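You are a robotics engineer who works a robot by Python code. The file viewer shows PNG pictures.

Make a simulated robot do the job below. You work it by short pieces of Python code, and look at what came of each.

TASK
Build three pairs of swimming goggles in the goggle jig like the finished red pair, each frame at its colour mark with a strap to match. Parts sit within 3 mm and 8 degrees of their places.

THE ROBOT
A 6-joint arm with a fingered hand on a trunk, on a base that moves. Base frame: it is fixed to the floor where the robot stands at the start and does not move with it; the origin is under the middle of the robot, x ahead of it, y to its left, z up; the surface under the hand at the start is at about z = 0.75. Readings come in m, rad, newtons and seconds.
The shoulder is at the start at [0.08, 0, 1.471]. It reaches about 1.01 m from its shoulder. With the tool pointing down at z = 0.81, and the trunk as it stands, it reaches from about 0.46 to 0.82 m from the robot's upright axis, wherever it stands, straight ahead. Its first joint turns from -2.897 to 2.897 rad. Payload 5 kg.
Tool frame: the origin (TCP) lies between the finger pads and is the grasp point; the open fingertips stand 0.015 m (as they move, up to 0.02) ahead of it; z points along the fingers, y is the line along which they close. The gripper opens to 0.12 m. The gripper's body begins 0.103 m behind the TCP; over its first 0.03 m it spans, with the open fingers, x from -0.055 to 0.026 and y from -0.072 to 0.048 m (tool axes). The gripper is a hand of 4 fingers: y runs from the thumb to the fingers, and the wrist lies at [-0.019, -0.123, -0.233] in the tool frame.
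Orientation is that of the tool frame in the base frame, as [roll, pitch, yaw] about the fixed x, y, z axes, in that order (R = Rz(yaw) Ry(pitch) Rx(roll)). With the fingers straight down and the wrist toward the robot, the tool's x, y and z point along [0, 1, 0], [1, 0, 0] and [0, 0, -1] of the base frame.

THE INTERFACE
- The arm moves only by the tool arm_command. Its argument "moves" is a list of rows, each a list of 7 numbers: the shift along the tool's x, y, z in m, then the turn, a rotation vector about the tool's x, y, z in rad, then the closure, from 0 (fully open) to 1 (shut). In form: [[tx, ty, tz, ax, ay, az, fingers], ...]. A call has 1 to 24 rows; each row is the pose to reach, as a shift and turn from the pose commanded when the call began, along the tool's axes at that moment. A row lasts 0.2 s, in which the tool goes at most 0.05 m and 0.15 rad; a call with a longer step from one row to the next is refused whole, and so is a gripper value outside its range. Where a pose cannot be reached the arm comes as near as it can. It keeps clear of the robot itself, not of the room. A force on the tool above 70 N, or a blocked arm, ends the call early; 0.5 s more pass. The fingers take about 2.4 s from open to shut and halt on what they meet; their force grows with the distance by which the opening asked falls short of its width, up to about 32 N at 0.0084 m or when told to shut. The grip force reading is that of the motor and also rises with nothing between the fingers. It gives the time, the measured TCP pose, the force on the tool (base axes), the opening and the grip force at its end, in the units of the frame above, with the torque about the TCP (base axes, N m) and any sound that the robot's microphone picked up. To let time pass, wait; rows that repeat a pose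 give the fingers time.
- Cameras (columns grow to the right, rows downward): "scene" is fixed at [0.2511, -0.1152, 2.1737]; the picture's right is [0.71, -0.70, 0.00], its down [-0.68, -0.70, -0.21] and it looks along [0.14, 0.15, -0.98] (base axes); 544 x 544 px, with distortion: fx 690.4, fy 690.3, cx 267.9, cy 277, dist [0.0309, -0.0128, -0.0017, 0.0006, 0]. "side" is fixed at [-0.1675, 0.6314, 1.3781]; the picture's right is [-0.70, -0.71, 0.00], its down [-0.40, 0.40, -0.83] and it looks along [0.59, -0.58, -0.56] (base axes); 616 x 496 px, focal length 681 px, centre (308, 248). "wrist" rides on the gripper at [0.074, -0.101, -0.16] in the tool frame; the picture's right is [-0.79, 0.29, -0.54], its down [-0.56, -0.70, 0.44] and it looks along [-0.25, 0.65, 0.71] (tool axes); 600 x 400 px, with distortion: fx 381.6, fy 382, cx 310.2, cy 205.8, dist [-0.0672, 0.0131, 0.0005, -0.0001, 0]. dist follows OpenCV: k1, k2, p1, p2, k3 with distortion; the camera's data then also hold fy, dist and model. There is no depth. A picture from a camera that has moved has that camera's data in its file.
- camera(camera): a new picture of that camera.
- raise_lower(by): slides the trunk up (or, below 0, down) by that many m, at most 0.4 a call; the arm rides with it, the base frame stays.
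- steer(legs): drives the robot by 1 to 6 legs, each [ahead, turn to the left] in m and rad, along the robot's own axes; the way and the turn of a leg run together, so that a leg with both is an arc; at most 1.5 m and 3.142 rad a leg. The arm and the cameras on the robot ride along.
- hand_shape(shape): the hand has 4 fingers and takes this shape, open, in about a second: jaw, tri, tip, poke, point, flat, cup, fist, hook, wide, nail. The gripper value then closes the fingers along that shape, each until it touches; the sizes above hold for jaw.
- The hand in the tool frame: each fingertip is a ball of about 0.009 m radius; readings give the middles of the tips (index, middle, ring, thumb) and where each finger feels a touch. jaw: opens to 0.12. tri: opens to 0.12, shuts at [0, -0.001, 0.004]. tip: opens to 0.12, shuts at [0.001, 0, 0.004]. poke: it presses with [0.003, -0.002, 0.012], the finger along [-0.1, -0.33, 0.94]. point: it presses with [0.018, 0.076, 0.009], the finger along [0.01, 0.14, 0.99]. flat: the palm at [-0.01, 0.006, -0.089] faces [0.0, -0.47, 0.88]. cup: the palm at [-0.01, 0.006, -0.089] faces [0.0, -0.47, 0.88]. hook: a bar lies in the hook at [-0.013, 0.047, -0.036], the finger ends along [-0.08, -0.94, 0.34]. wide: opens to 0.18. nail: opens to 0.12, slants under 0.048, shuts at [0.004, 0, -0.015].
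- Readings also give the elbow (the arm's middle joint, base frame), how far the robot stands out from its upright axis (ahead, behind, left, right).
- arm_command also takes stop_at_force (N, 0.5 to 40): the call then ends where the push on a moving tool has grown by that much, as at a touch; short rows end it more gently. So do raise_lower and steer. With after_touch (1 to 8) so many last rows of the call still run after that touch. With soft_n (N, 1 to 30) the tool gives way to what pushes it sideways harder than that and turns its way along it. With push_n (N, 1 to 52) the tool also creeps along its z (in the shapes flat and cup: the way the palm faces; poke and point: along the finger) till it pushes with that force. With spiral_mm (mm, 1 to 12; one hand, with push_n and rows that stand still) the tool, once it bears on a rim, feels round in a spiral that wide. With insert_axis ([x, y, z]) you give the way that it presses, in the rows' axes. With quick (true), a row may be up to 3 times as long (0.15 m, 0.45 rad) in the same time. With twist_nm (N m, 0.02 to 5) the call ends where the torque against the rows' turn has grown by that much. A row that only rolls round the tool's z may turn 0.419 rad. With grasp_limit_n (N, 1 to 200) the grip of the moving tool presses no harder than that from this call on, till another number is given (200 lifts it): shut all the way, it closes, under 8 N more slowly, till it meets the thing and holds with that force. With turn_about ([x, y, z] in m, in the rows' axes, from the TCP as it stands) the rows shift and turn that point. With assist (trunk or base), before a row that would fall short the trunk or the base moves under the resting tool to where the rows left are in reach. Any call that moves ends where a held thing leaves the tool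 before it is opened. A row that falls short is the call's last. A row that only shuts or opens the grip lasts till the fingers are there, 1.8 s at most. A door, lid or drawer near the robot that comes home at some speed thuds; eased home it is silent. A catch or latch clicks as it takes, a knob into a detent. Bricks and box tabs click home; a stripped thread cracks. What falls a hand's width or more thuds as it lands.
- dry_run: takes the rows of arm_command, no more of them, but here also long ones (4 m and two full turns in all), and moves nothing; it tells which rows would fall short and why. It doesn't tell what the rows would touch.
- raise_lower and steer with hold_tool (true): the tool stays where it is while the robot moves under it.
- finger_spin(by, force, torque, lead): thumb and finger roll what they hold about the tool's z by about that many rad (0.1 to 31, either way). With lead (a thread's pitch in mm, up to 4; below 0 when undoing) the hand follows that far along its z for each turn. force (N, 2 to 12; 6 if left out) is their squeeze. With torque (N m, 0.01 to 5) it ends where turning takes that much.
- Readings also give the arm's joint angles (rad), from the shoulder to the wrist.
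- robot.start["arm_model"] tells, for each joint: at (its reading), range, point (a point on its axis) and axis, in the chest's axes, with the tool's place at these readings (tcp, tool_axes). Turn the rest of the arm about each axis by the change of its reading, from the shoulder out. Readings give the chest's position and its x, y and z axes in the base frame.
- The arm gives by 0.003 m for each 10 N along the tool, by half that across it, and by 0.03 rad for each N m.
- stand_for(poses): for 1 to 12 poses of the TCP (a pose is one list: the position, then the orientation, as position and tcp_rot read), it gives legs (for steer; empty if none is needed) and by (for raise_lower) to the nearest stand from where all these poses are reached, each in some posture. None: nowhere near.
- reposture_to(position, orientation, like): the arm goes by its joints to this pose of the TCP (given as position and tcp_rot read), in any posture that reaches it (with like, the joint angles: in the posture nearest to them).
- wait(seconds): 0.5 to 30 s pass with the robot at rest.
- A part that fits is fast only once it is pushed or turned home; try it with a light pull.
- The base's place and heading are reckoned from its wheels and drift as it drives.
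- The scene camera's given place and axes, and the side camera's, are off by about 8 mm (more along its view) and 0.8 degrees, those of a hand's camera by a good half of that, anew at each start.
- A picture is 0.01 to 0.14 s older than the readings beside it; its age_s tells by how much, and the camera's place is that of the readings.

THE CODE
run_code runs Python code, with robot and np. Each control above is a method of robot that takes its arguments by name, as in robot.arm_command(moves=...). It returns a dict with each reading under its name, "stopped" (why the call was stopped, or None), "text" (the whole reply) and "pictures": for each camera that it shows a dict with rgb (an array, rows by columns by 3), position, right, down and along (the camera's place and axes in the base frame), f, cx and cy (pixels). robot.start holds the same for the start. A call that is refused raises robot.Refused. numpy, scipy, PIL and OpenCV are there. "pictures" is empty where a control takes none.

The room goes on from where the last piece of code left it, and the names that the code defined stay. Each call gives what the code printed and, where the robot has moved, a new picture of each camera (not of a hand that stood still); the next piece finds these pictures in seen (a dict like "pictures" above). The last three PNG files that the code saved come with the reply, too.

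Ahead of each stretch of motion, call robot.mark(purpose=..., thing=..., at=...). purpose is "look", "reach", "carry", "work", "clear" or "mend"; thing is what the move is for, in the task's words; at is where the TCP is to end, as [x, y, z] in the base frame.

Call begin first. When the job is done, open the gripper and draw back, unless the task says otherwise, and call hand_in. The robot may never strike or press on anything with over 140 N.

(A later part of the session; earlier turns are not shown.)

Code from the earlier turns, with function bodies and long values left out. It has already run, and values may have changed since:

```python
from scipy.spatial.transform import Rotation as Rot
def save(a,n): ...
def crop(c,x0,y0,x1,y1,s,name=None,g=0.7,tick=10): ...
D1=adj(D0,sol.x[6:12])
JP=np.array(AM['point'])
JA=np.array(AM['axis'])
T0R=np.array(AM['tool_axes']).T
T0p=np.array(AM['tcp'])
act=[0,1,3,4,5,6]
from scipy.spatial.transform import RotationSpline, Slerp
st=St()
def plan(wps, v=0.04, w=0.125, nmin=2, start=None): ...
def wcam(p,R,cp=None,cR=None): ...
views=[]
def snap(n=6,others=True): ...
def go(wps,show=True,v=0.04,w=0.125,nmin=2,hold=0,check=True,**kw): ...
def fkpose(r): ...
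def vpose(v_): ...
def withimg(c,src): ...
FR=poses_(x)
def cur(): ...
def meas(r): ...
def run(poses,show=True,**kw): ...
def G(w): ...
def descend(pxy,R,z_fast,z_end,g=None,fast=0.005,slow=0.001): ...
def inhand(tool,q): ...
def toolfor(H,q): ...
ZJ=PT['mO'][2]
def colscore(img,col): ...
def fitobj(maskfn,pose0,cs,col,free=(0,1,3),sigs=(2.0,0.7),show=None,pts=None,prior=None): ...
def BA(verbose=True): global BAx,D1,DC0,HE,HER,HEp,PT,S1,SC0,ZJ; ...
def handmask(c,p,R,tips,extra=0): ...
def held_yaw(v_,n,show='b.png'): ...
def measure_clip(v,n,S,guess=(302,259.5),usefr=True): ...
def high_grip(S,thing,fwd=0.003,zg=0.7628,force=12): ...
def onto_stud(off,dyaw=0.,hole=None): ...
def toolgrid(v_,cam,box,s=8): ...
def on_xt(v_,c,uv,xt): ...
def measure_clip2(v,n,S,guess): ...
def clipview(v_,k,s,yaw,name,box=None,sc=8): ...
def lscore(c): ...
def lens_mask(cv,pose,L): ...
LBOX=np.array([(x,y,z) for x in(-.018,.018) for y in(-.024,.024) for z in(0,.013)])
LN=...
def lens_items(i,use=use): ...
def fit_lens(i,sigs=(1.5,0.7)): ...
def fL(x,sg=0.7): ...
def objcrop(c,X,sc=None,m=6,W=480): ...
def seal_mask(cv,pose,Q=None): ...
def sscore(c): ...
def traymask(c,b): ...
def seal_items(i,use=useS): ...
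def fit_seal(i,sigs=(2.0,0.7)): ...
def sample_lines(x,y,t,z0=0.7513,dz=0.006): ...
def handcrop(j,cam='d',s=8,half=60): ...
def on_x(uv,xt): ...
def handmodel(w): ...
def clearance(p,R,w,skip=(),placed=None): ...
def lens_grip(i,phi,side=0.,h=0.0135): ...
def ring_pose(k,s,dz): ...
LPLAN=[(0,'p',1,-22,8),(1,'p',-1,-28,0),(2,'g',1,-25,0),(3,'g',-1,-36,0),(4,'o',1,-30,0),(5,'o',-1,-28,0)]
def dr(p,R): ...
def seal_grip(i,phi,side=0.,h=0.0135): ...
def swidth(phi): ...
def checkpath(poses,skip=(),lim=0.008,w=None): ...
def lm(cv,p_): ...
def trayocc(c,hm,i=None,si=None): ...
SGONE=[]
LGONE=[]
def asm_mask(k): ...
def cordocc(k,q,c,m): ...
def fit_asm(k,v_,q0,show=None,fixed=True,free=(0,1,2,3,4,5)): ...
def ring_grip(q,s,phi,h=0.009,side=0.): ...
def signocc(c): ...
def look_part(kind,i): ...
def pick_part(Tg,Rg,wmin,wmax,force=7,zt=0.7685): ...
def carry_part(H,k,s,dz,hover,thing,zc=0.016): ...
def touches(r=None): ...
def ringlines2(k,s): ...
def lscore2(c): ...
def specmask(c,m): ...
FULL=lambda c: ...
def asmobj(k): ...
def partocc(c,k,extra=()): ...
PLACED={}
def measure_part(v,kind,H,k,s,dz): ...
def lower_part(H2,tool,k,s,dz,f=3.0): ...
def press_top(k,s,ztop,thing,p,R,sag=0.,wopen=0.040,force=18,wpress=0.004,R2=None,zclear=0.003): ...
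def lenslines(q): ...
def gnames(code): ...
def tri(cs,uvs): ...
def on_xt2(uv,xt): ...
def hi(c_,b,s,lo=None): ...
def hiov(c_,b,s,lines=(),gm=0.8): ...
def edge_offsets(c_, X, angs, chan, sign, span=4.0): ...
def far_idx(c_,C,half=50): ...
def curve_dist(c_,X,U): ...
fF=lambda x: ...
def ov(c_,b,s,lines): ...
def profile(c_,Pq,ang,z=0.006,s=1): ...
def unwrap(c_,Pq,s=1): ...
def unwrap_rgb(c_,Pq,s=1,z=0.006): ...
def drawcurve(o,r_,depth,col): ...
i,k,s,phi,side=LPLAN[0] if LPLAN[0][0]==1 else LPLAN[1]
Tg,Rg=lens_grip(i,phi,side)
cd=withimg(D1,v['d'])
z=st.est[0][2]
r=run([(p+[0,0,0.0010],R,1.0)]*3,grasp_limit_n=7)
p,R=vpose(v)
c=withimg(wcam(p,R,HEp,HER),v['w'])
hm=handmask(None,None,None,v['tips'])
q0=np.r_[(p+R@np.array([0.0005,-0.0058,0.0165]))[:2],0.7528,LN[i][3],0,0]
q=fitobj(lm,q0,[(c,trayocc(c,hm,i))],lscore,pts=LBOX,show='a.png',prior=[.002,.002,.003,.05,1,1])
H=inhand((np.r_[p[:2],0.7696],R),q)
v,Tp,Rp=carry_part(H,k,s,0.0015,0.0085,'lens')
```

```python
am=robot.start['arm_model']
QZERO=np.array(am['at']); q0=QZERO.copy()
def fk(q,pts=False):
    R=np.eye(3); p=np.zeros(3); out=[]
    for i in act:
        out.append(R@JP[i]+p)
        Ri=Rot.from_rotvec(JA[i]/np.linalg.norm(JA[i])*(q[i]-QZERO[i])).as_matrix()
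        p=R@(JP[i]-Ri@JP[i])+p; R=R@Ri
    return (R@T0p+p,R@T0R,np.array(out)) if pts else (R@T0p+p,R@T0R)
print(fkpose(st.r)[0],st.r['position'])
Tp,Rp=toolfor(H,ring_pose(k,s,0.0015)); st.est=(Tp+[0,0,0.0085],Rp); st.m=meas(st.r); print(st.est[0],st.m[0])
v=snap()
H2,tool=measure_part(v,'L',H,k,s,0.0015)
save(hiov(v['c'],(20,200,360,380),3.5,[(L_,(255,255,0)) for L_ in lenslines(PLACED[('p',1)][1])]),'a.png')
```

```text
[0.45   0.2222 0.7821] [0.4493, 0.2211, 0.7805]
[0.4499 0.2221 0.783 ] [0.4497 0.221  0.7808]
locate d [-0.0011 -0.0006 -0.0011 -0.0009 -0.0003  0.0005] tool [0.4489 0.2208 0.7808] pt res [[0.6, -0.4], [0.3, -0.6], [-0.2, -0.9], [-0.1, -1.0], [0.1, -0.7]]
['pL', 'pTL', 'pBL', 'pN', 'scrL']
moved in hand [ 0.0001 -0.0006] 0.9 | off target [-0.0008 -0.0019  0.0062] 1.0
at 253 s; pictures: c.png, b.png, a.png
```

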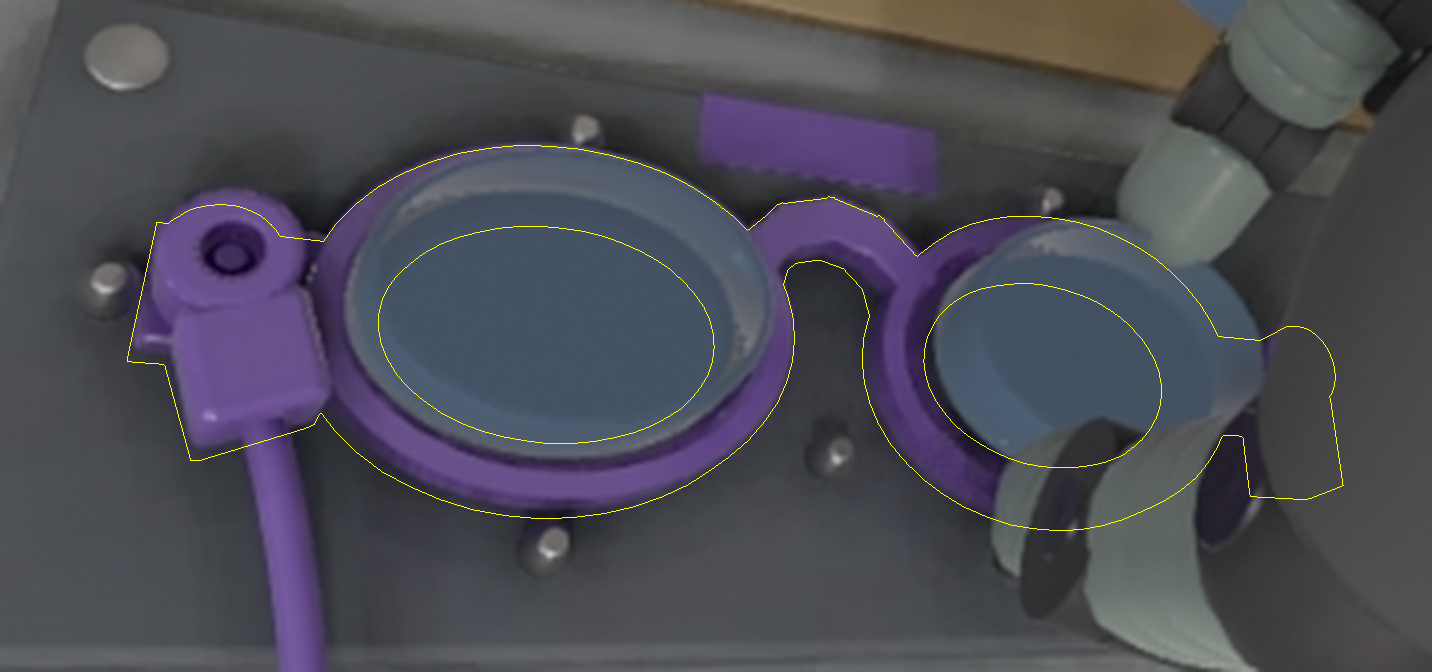

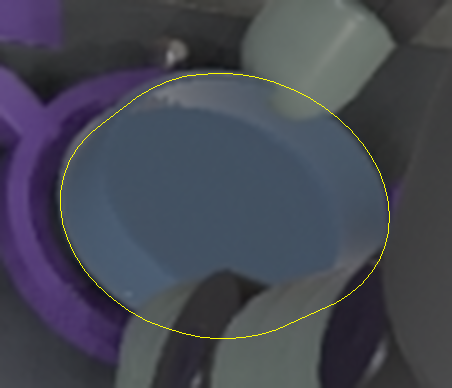

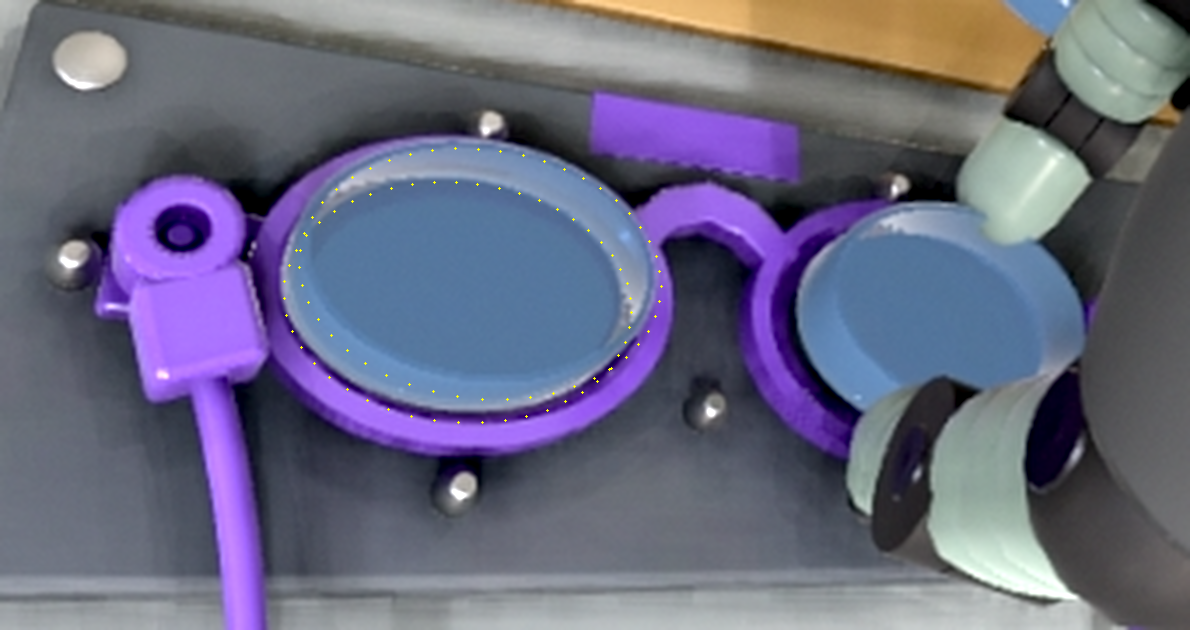

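```python
vv=views[-3]  # hand over tray, side view free
print([ (x['r']['t']) for x in views[-5:]])
cd=withimg(D1,vv['d'])
FRp=np.r_[FR['p'][:2],ZJ,FR['p'][3]]
# register the side picture on the purple frame (2-D shift), lens masked out
cv=FULL(cd) if False else None
b=(135,298,245,372)
def sidefit(cd):
    sc=colscore(cd['rgbf'],'p')[b[1]:b[3],b[0]:b[2]]; ls=lscore2(cd)[b[1]:b[3],b[0]:b[2]]
    return sc,ls
sc,ls=sidefit(cd)
o=hiov(cd,b,12,[(L_,(255,255,0)) for L_ in lenslines(np.r_[ring_pose('p',1,0.0023),0,0])]+[(L_,(0,255,255)) for s_ in (1,-1) for L_ in ringlines2('p',s_)]+[(L_,(255,0,0)) for L_ in lenslines(np.r_[LN[1][:2],0.7525,LN[1][3],0,0])])
save(o,'a.png')
save(hiov(cd,b,12),'b.png')
save(hiov(v['c'],(80,228,225,340),9),'c.png')
```

```text
[244.2, 244.2, 247.0, 251.0, 252.7]
at 253 s; pictures: a.png, b.png, c.png
```

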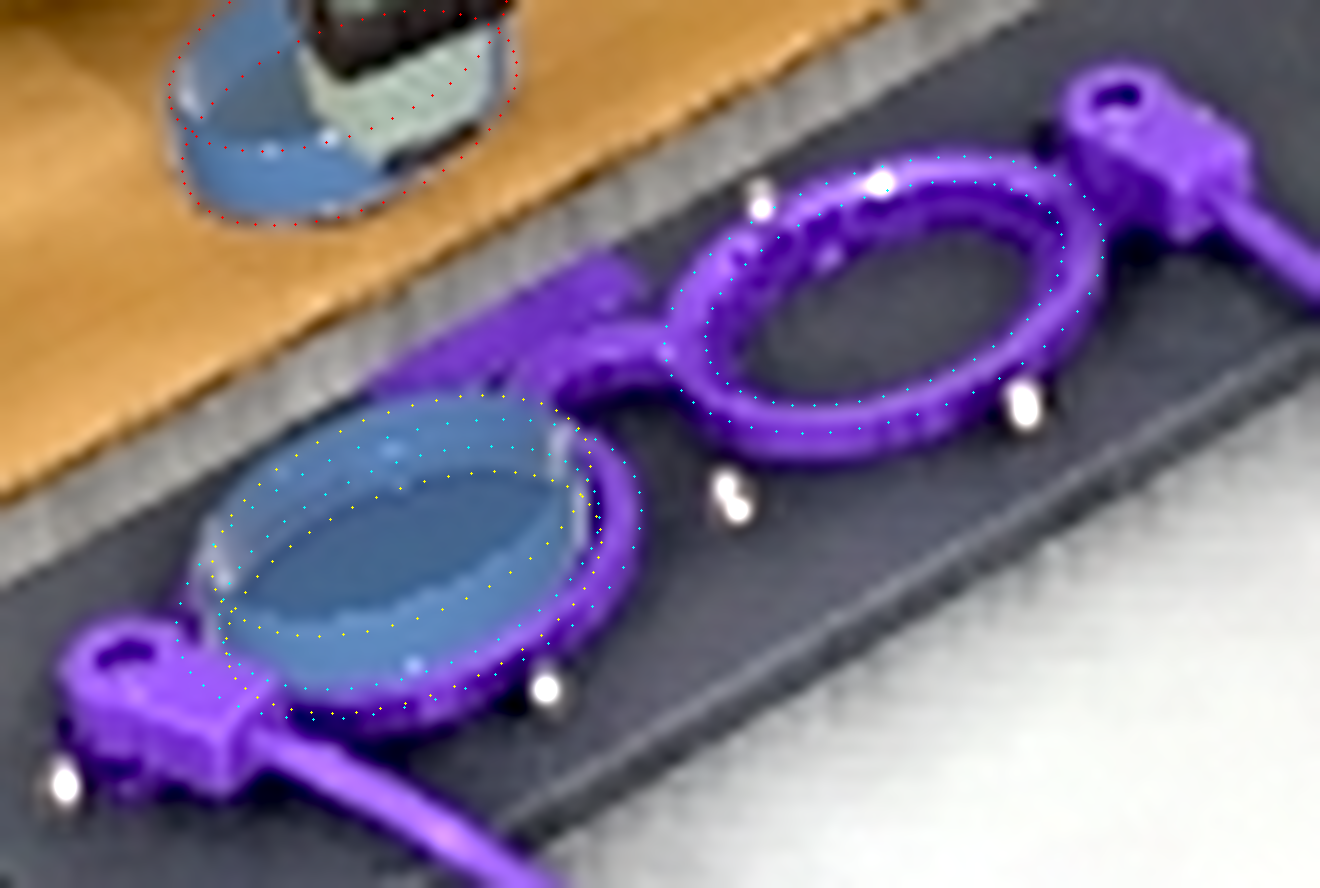

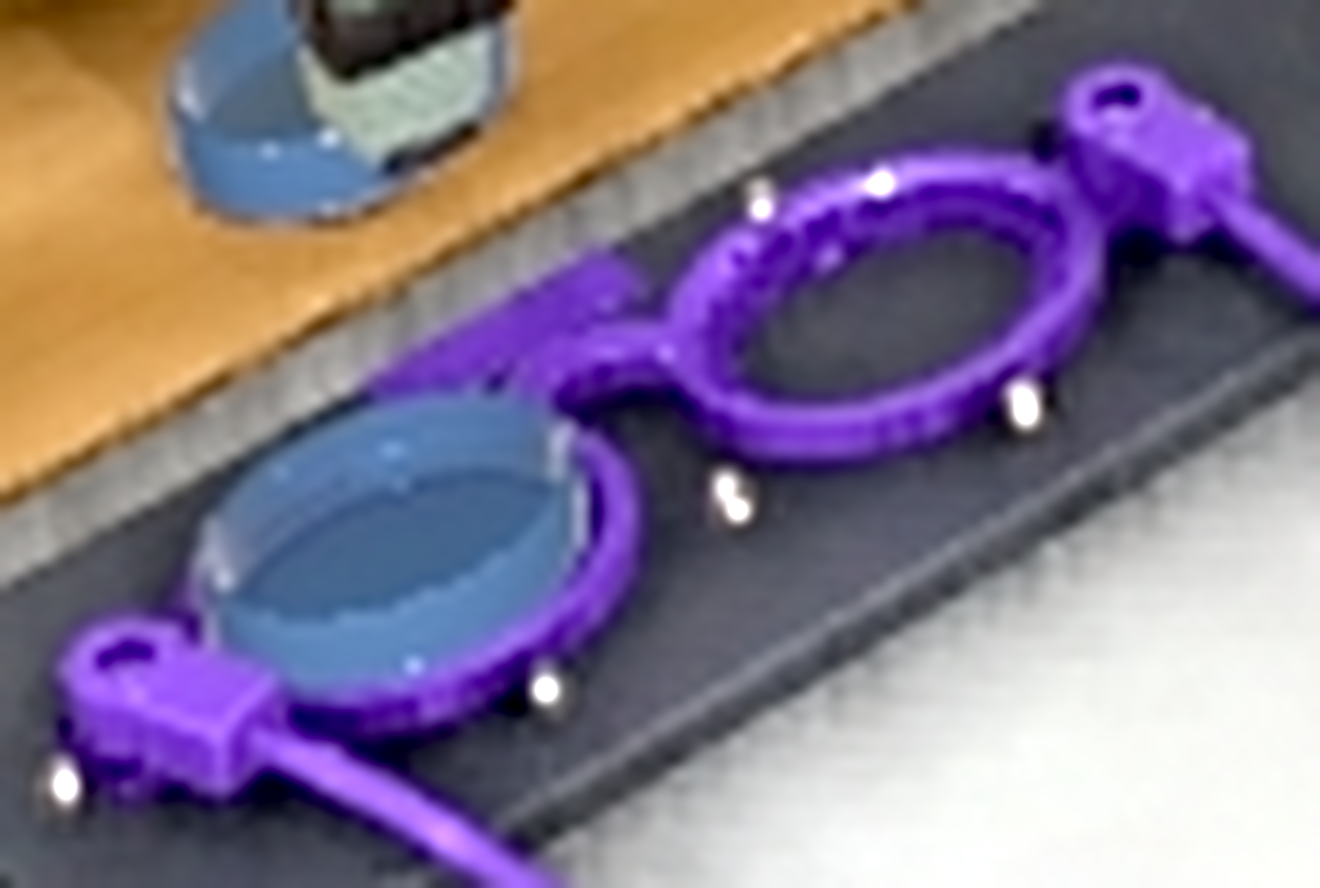

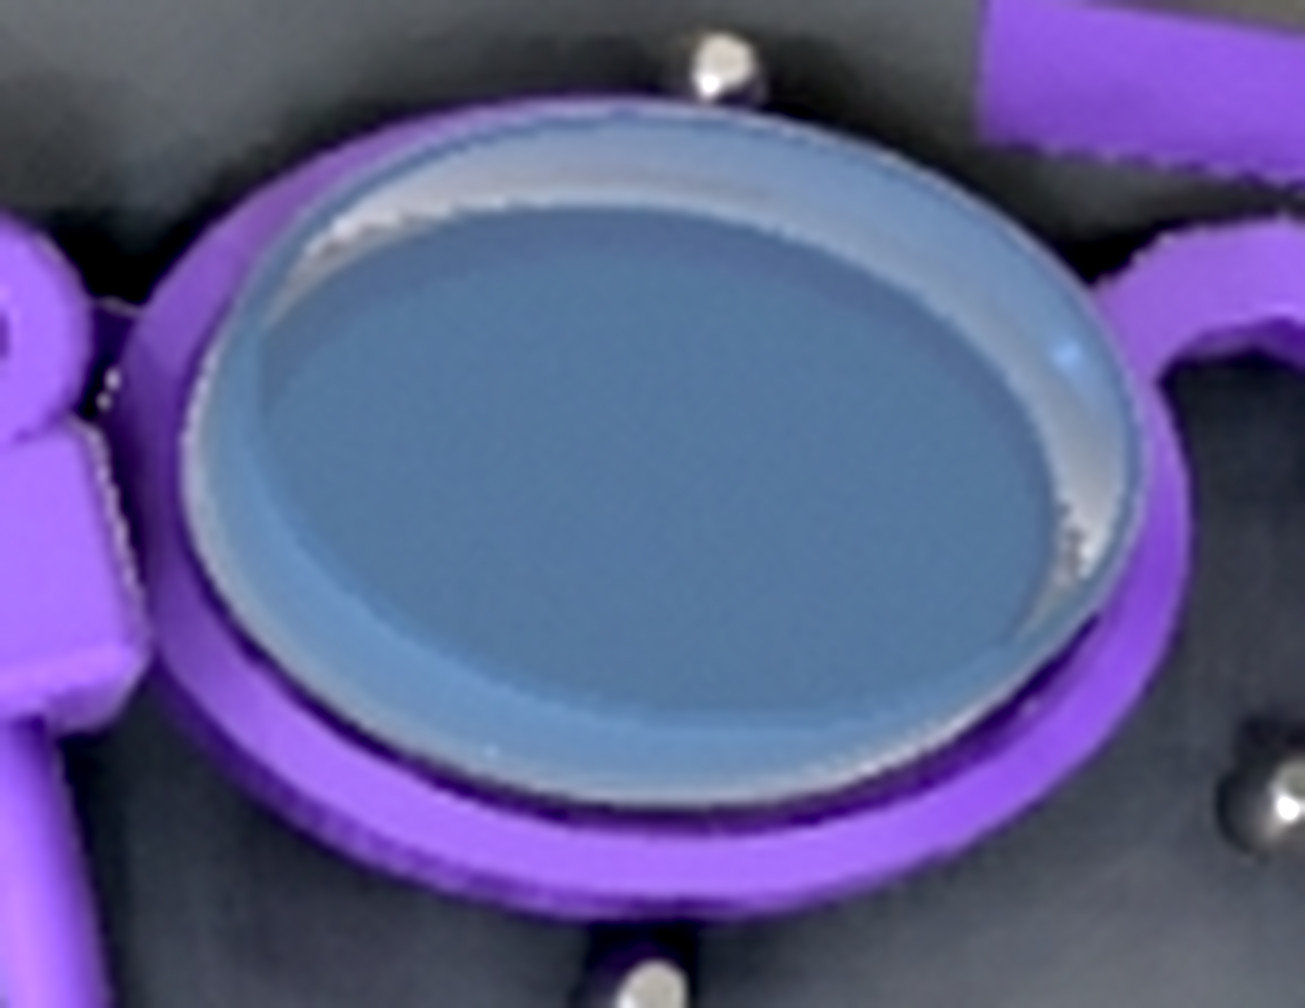

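```python
gap,Tp=lower_part(H2,tool,k,s,0.0015)
v=snap(); H3,tool3=measure_part(v,'L',H2,k,s,0.0015)
save(hiov(v['c'],(200,220,360,360),8),'a.png')
```

```text
t 255.0 pos [0.4504 0.2242 0.7771] rot [178.08   0.    61.76] F [-0.7, -0.1, 0.3] T [0.03, 0.01, 0.03] w 0.0268 ff 6.7 stopped stopped in row 7: the force on the tool changed by as much as was asked; the commanded pose now lies on the row's line, as far along as the tool got
    fingertips: [[0.0016, 0.019, 0.005], [-0.012, -0.0031, -0.0685], [-0.0324, -0.006, -0.077], [-0.0002, -0.0292, 0.0029]]
    touch: [[-0.0003, 0.0121, 0.0044], -, -, [0.002, -0.0226, 0.0038]]
    joints allow a turn about the tool's z of: [1.92, -3.84]
    stopped in row 7: the force on the tool changed by as much as was asked; the commanded pose now lies on the row's line, as far along as the tool got
   target [0.4497 0.2226 0.7735] meas [0.4499 0.2234 0.7772] rot err deg [-0.1   0.06  0.19]
above seat 0.0026
locate d [ 0.0006  0.0001 -0.0008 -0.001  -0.0003  0.0012] tool [0.4503 0.2229 0.776 ] pt res [[0.5, -1.6], [-0.3, -0.8], [-0.4, -1.7], [0.3, -2.4], [0.2, -1.9], [0.1, -1.4]]
['pL', 'pTL', 'pBL', 'pN', 'gBR', 'scrL']
moved in hand [ 0.0009 -0.0002] 1.0 | off target [0.0014 0.0001 0.0015] 1.0
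at 255 s; pictures: scene, wrist, side, c.png, b.png, a.png
```

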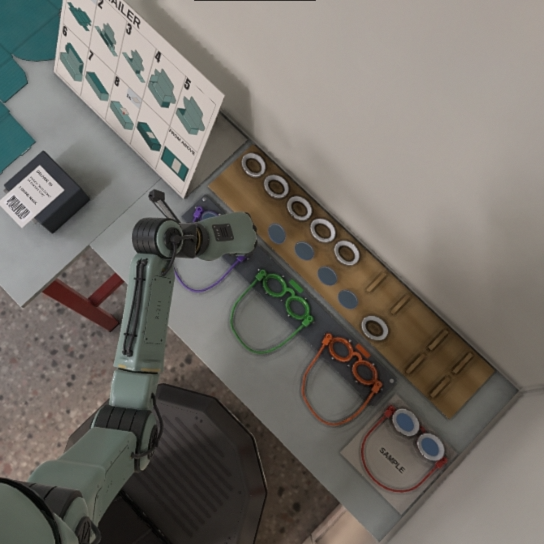

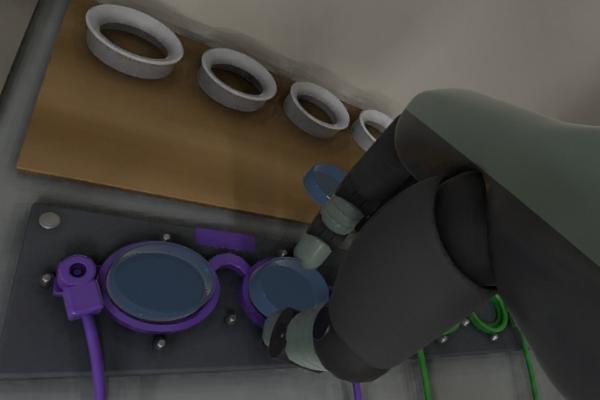

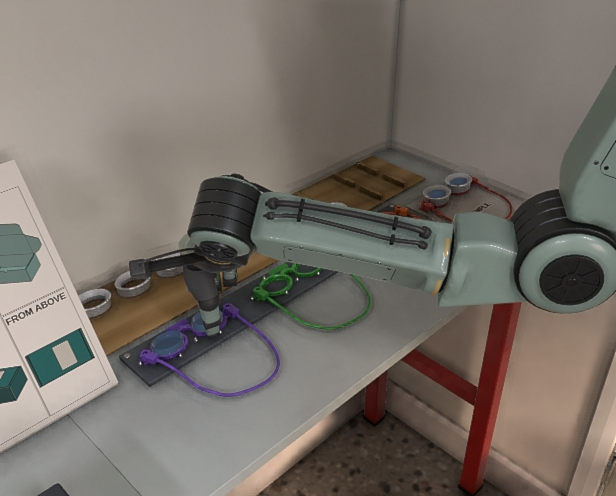

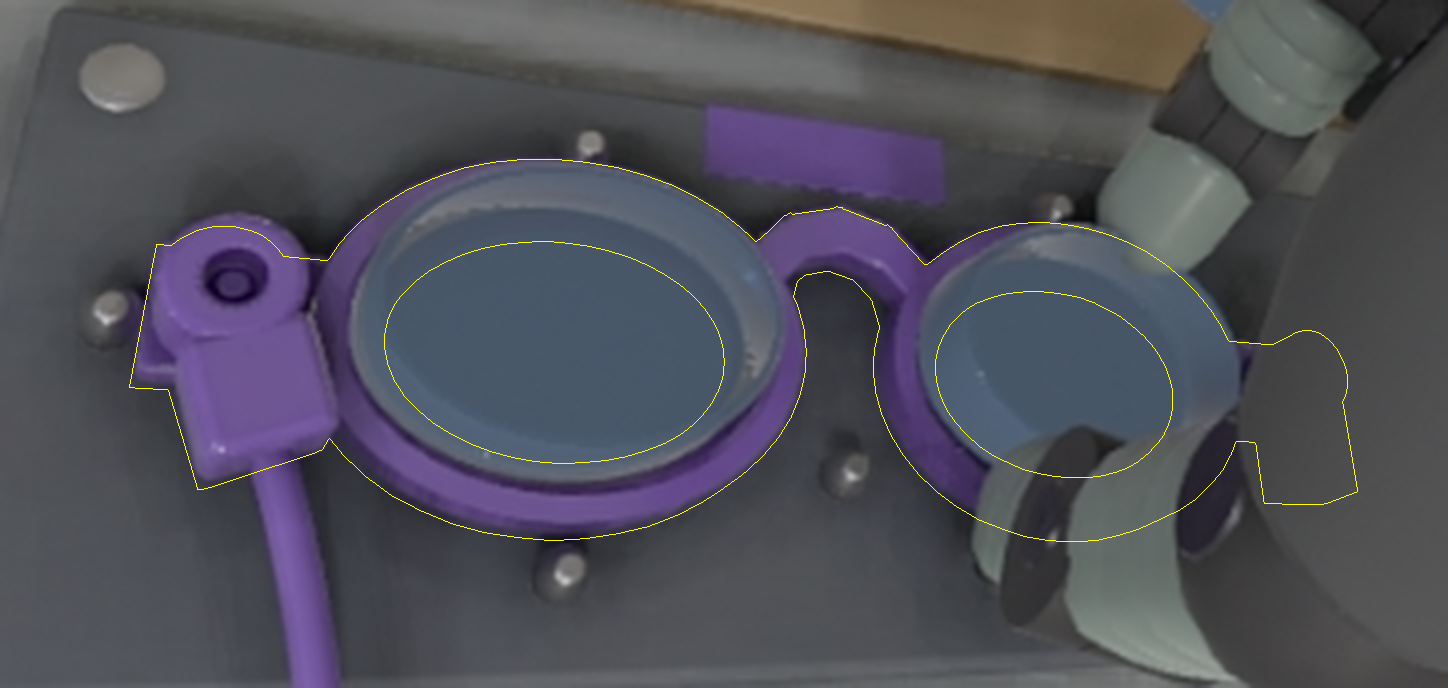

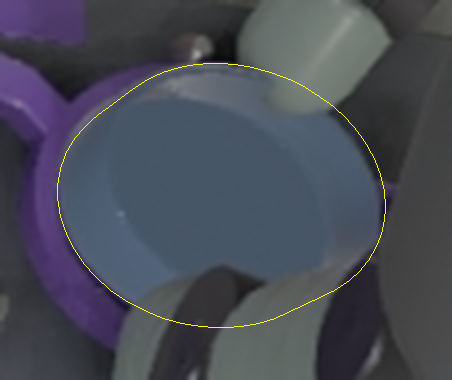

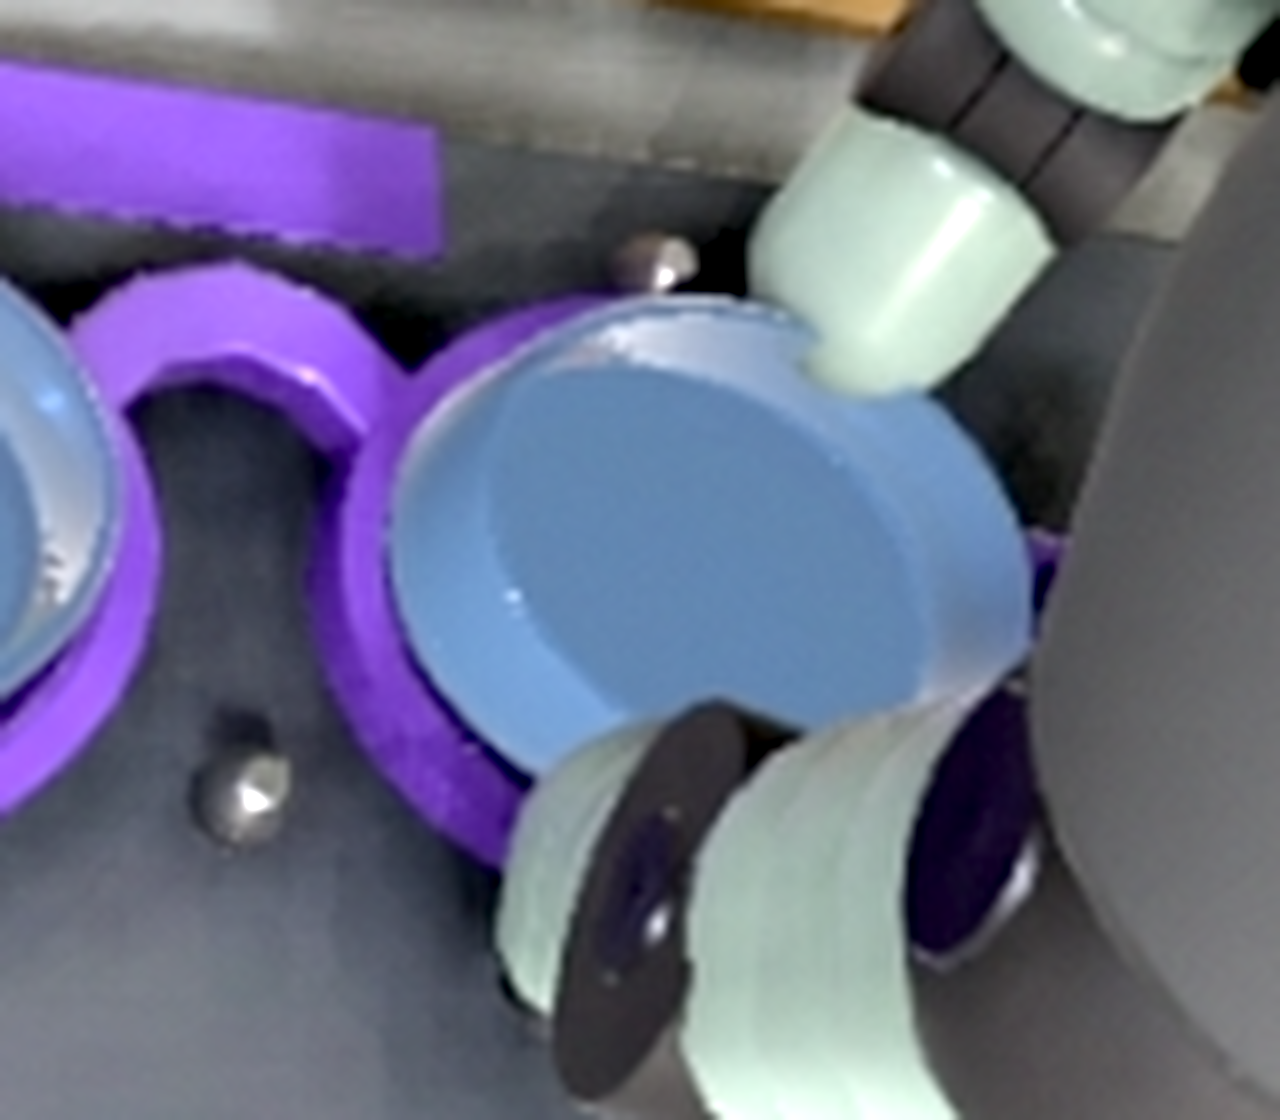

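```python
robot.mark(purpose='work',thing='lens',at=list(Tp))
p,R=cur(); print(p)
p2=p+[-0.0012,0,0]
r=run([(p2,R,1.0)]*8,push_n=12,grasp_limit_n=16)
st.est=(np.r_[p2[:2],st.m[0][2]-0.00053*np.linalg.norm(r['contact_force'])],R)
v=snap(); e_=st.est; H3,tool3=measure_part(v,'L',H2,k,s,0.0015); st.est=e_
save(hiov(v['c'],(200,220,360,360),8),'a.png')
```

```text
[0.4503 0.2229 0.776 ]
t 256.7 pos [0.4493 0.2226 0.7741] rot [177.9   -0.23  61.76] F [-1.9, -0.8, 12.2] T [0.07, 0.06, 0.0] w 0.0259 ff 16.0 stopped None
    mean force: [-1.25, -0.53, 11.2]
    fingertips: [[0.001, 0.0186, 0.0049], [-0.012, -0.0031, -0.0685], [-0.0331, -0.005, -0.0772], [0.0001, -0.0281, 0.0028]]
    touch: [[-0.0002, 0.0124, 0.0057], -, -, [0.0006, -0.0226, 0.0053]]
    joints allow a turn about the tool's z of: [1.92, -3.84]
   target [0.4491 0.2229 0.776 ] meas [0.45   0.2231 0.7748] rot err deg [ 0.03 -0.17  0.22]
locate d [ 0.0004 -0.0004  0.0014 -0.0015 -0.      0.0013] tool [0.4503 0.2228 0.7738] pt res [[-0.2, -1.7], [0.4, -1.5], [-0.2, -1.3], [0.5, -1.9], [0.9, -1.5], [-0.4, -2.0]]
['pL', 'pTL', 'pBL', 'pN', 'gBR', 'scrL']
moved in hand [ 0.0009 -0.0013] 0.3 | off target [ 0.0015 -0.0011 -0.0007] 0.4
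at 257 s; pictures: scene, wrist, side, c.png, b.png, a.png
```

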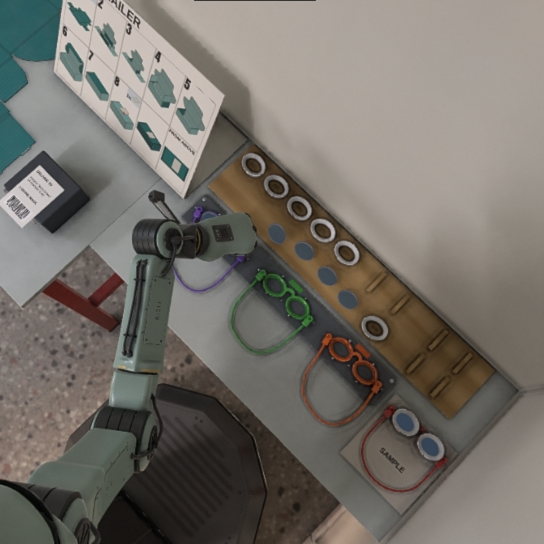

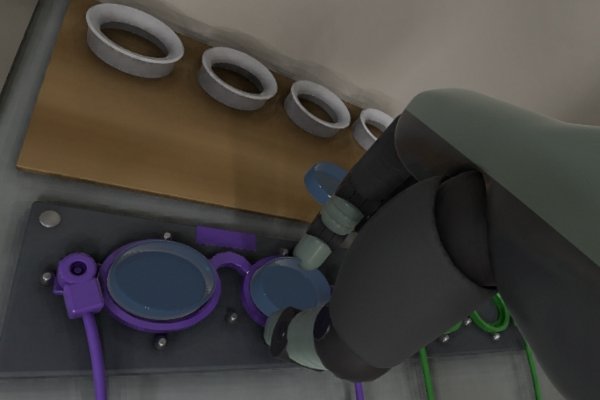

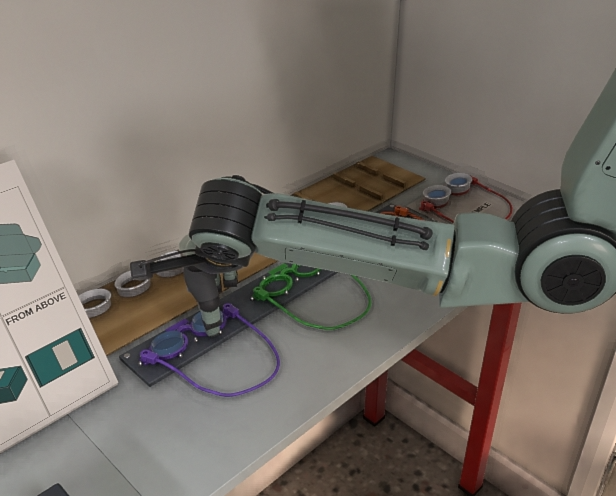

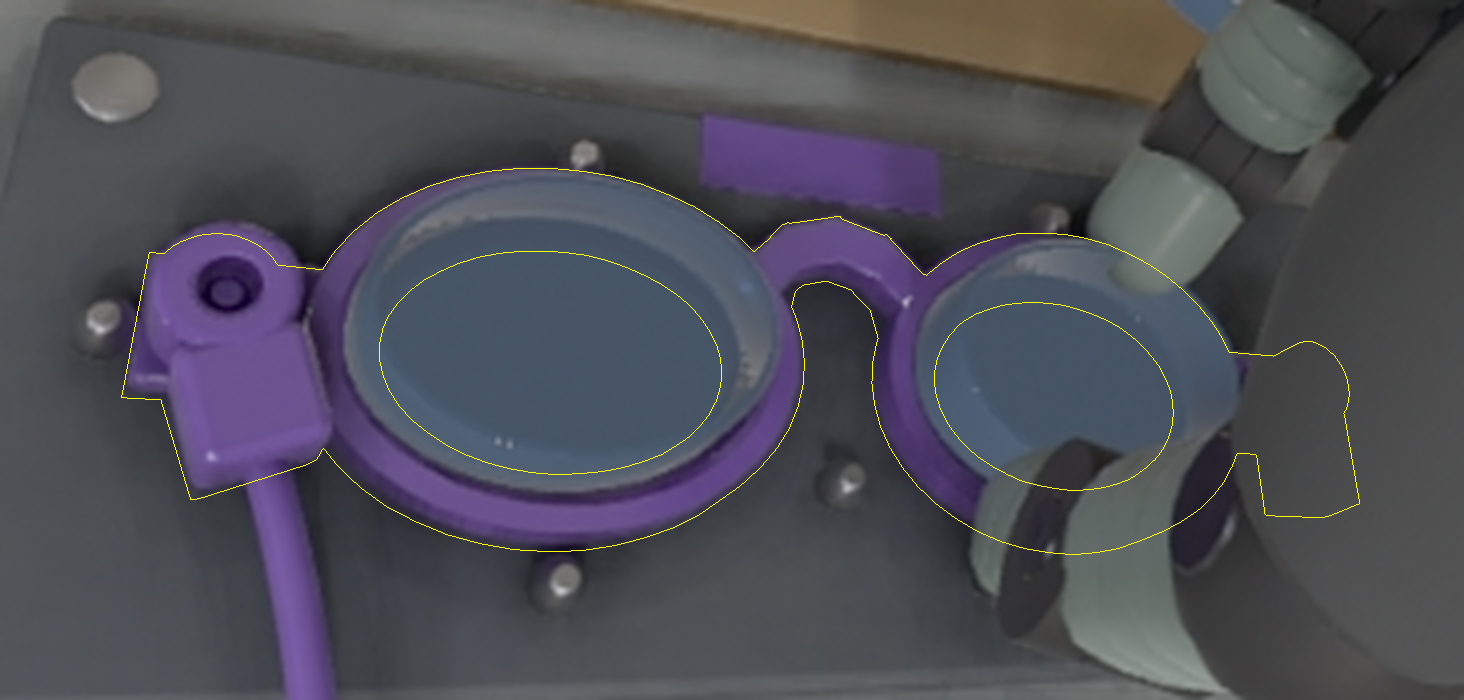

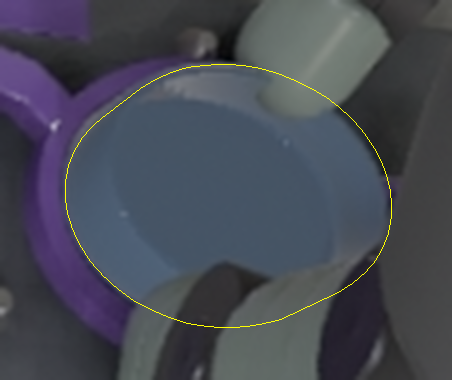

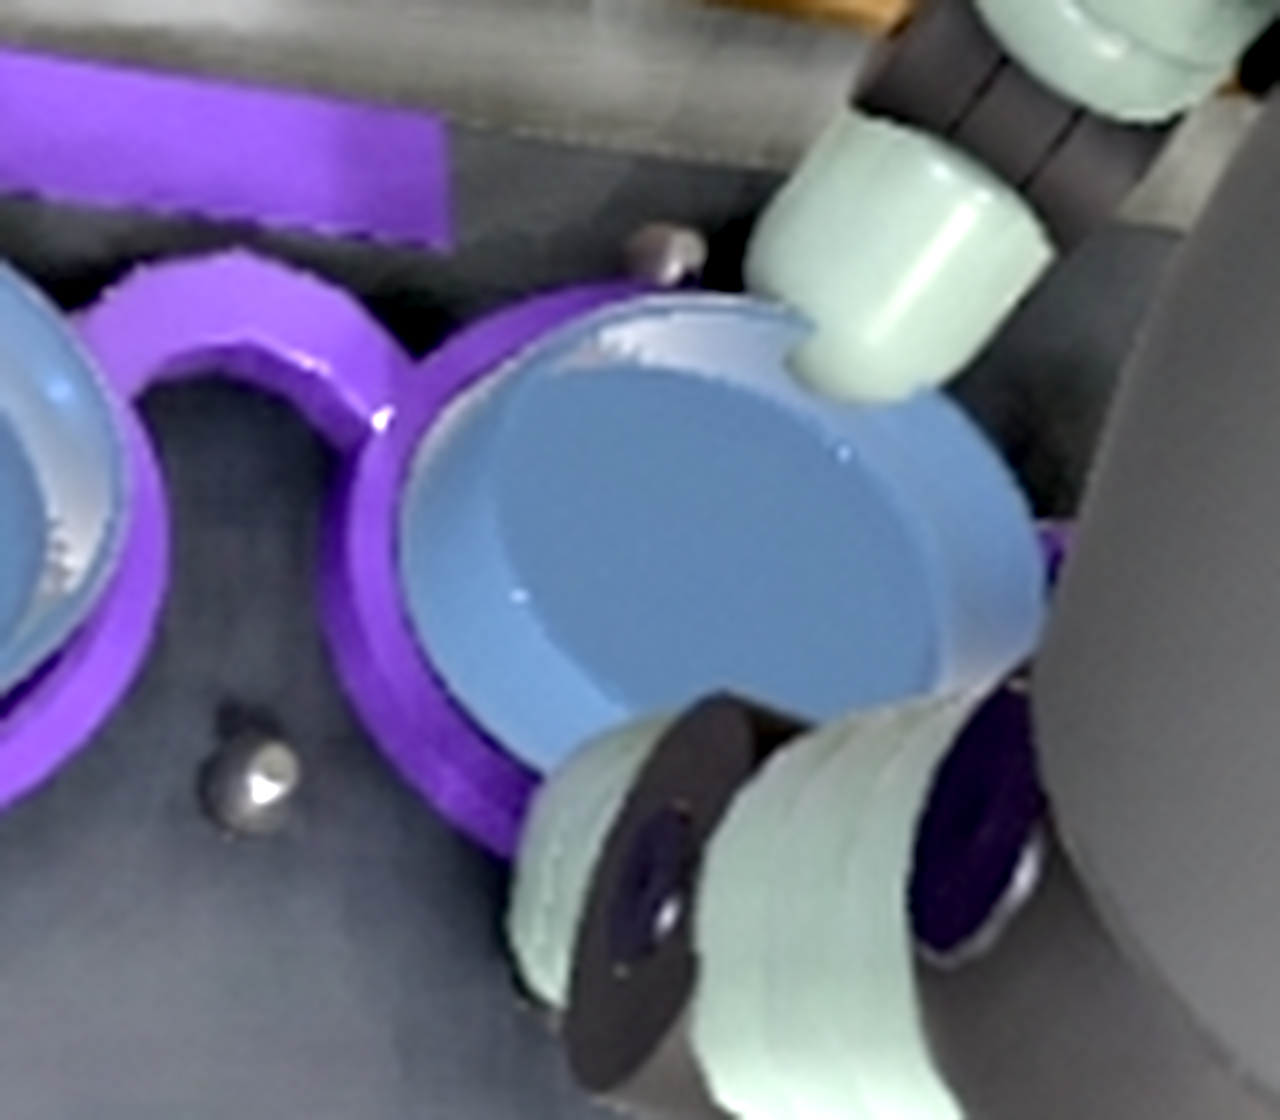

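```python
def pick_part(Tg,Rg,wmin,wmax,force=7,zt=0.7690):
    r=run(descend(Tg,Rg,zt+0.0035,zt-0.0025,fast=0.006,slow=0.0012),stop_at_force=2.0,show=False)
    z=st.m[0][2]; print('touch z',round(z,4),r['stopped'] is not None,r['contact_force'],'meas',st.m[0])
    if abs(z-zt)>0.0028: raise RuntimeError('touch height off')
    st.est=(np.r_[Tg[:2],z-0.0003],Rg); p,R=cur()
    r=run([(p+[0,0,0.0011],R,st.g)]+[(p+[0,0,0.0011],R,1.0)]*2,grasp_limit_n=force)
    st.est=(np.r_[Tg[:2],p[2]+0.0011],Rg)
    if not(wmin<r['gripper_width']<wmax and r['finger_force']>3): raise RuntimeError('bad grip')
    return r
def leave_to(Tg,Rg,wnext,wopen,thing,thing2,hover=0.019,rise=0.016,zc=0.801,skip=()):
    # let go (undoing any push), rise, and flow on to the next part
    p,R=cur(); pm=st.m[0]; tips=np.array(st.r['fingertips']); off=(tips[0,1]+tips[3,1])/2
    sh=R[:,1]*off*0.7; sh[2]=0; z0=max(p[2],pm[2]-0.0005); pu=np.r_[p[:2]+sh[:2],z0]
    robot.mark(purpose='clear',thing=thing,at=list(pu+[0,0,rise]))
    poses=[(p+[0,0,(z0-p[2])*0.8],R,st.g)] if z0-p[2]>0.002 else []
    poses+=[(np.r_[p[:2],z0],R,G(wopen)),(pu+[0,0,0.0005],R,G(wopen)),(pu+[0,0,0.006],R,G(wopen)),(pu+[0,0,rise],R,G(wopen))]
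    r=run(poses,show=False); print('released',r['gripper_width'],r['contact_force'],r['stopped'],[l for l in r['text'].split('\n') if 'sound' in l or 'touch' in l or 'hear' in l])
    vr=snap(4)
    if Tg is None: return vr
    st.est=(pu+[0,0,rise],R); p,R=cur()
    robot.mark(purpose='reach',thing=thing2,at=list(Tg))
    sl=Slerp([0,1],Rot.from_matrix([R,Rg])); Th=Tg+[0,0,hover]; zc=max(zc,Th[2]+0.005)
    wps=[(np.r_[0.8*p[:2]+0.2*Th[:2],max(zc,p[2]+0.004)],sl(0.2).as_matrix(),G(0.8*wopen+0.2*wnext)),(np.r_[0.15*p[:2]+0.85*Th[:2],zc-0.002],sl(0.9).as_matrix(),G(wnext)),(Th,Rg,G(wnext))]
    cp=checkpath(plan(wps,0.03),list(skip)+[('L',j) for j in LGONE]+[('S',j) for j in SGONE]); print(cp); assert cp['sign']>0.008 and cp['part']>0.003 and cp['wall']>0.001
    go(wps,v=0.03); return vr
PLACED[(k,s)]=('L',np.r_[ring_pose(k,s,0.0025),0,0])
i,k,s,phi,side=[x for x in LPLAN if x[0]==2][0]
Tg,Rg=lens_grip(i,phi,side)
vr=leave_to(Tg,Rg,0.041,0.043,'lens','lens')
v=look_part('L',i)
save(crop(vr['w'],20,190,380,390,3.5),'a.png'); save(crop(withimg(D1,v['d']),130,290,260,385,8),'c.png')
```

```text
released 0.0438 [0.1, 0.1, -0.6] None []
{'sign': 0.0622, 'wall': 0.0691, 'part': 0.0145}
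t 259.6 pos [0.5315 0.1747 0.7889] rot [178.08  -0.06  48.59] F [0.1, -0.2, 1.1] T [0.02, 0.0, 0.0] w 0.0419 ff 0.1 stopped None
    fingertips: [[-0.0001, 0.0298, 0.0052], [-0.0124, -0.0045, -0.0558], [-0.033, -0.0097, -0.0649], [-0.0004, -0.0311, 0.0028]]
    joints allow a turn about the tool's z of: [1.222, -2.967]
   target [0.5293 0.1749 0.788 ] meas [0.5302 0.1746 0.7885] rot err deg [ 0.12 -0.05 -0.06]
locate d [ 0.0002  0.0001 -0.0001] tool [0.5296 0.1747 0.7882] pt res [[-3.8, 0.7], [0.8, -2.9]]
L 2 seen off by [-0.001  -0.0001] -0.1
at 260 s; pictures: scene, wrist, side, b.png, a.png, c.png
```

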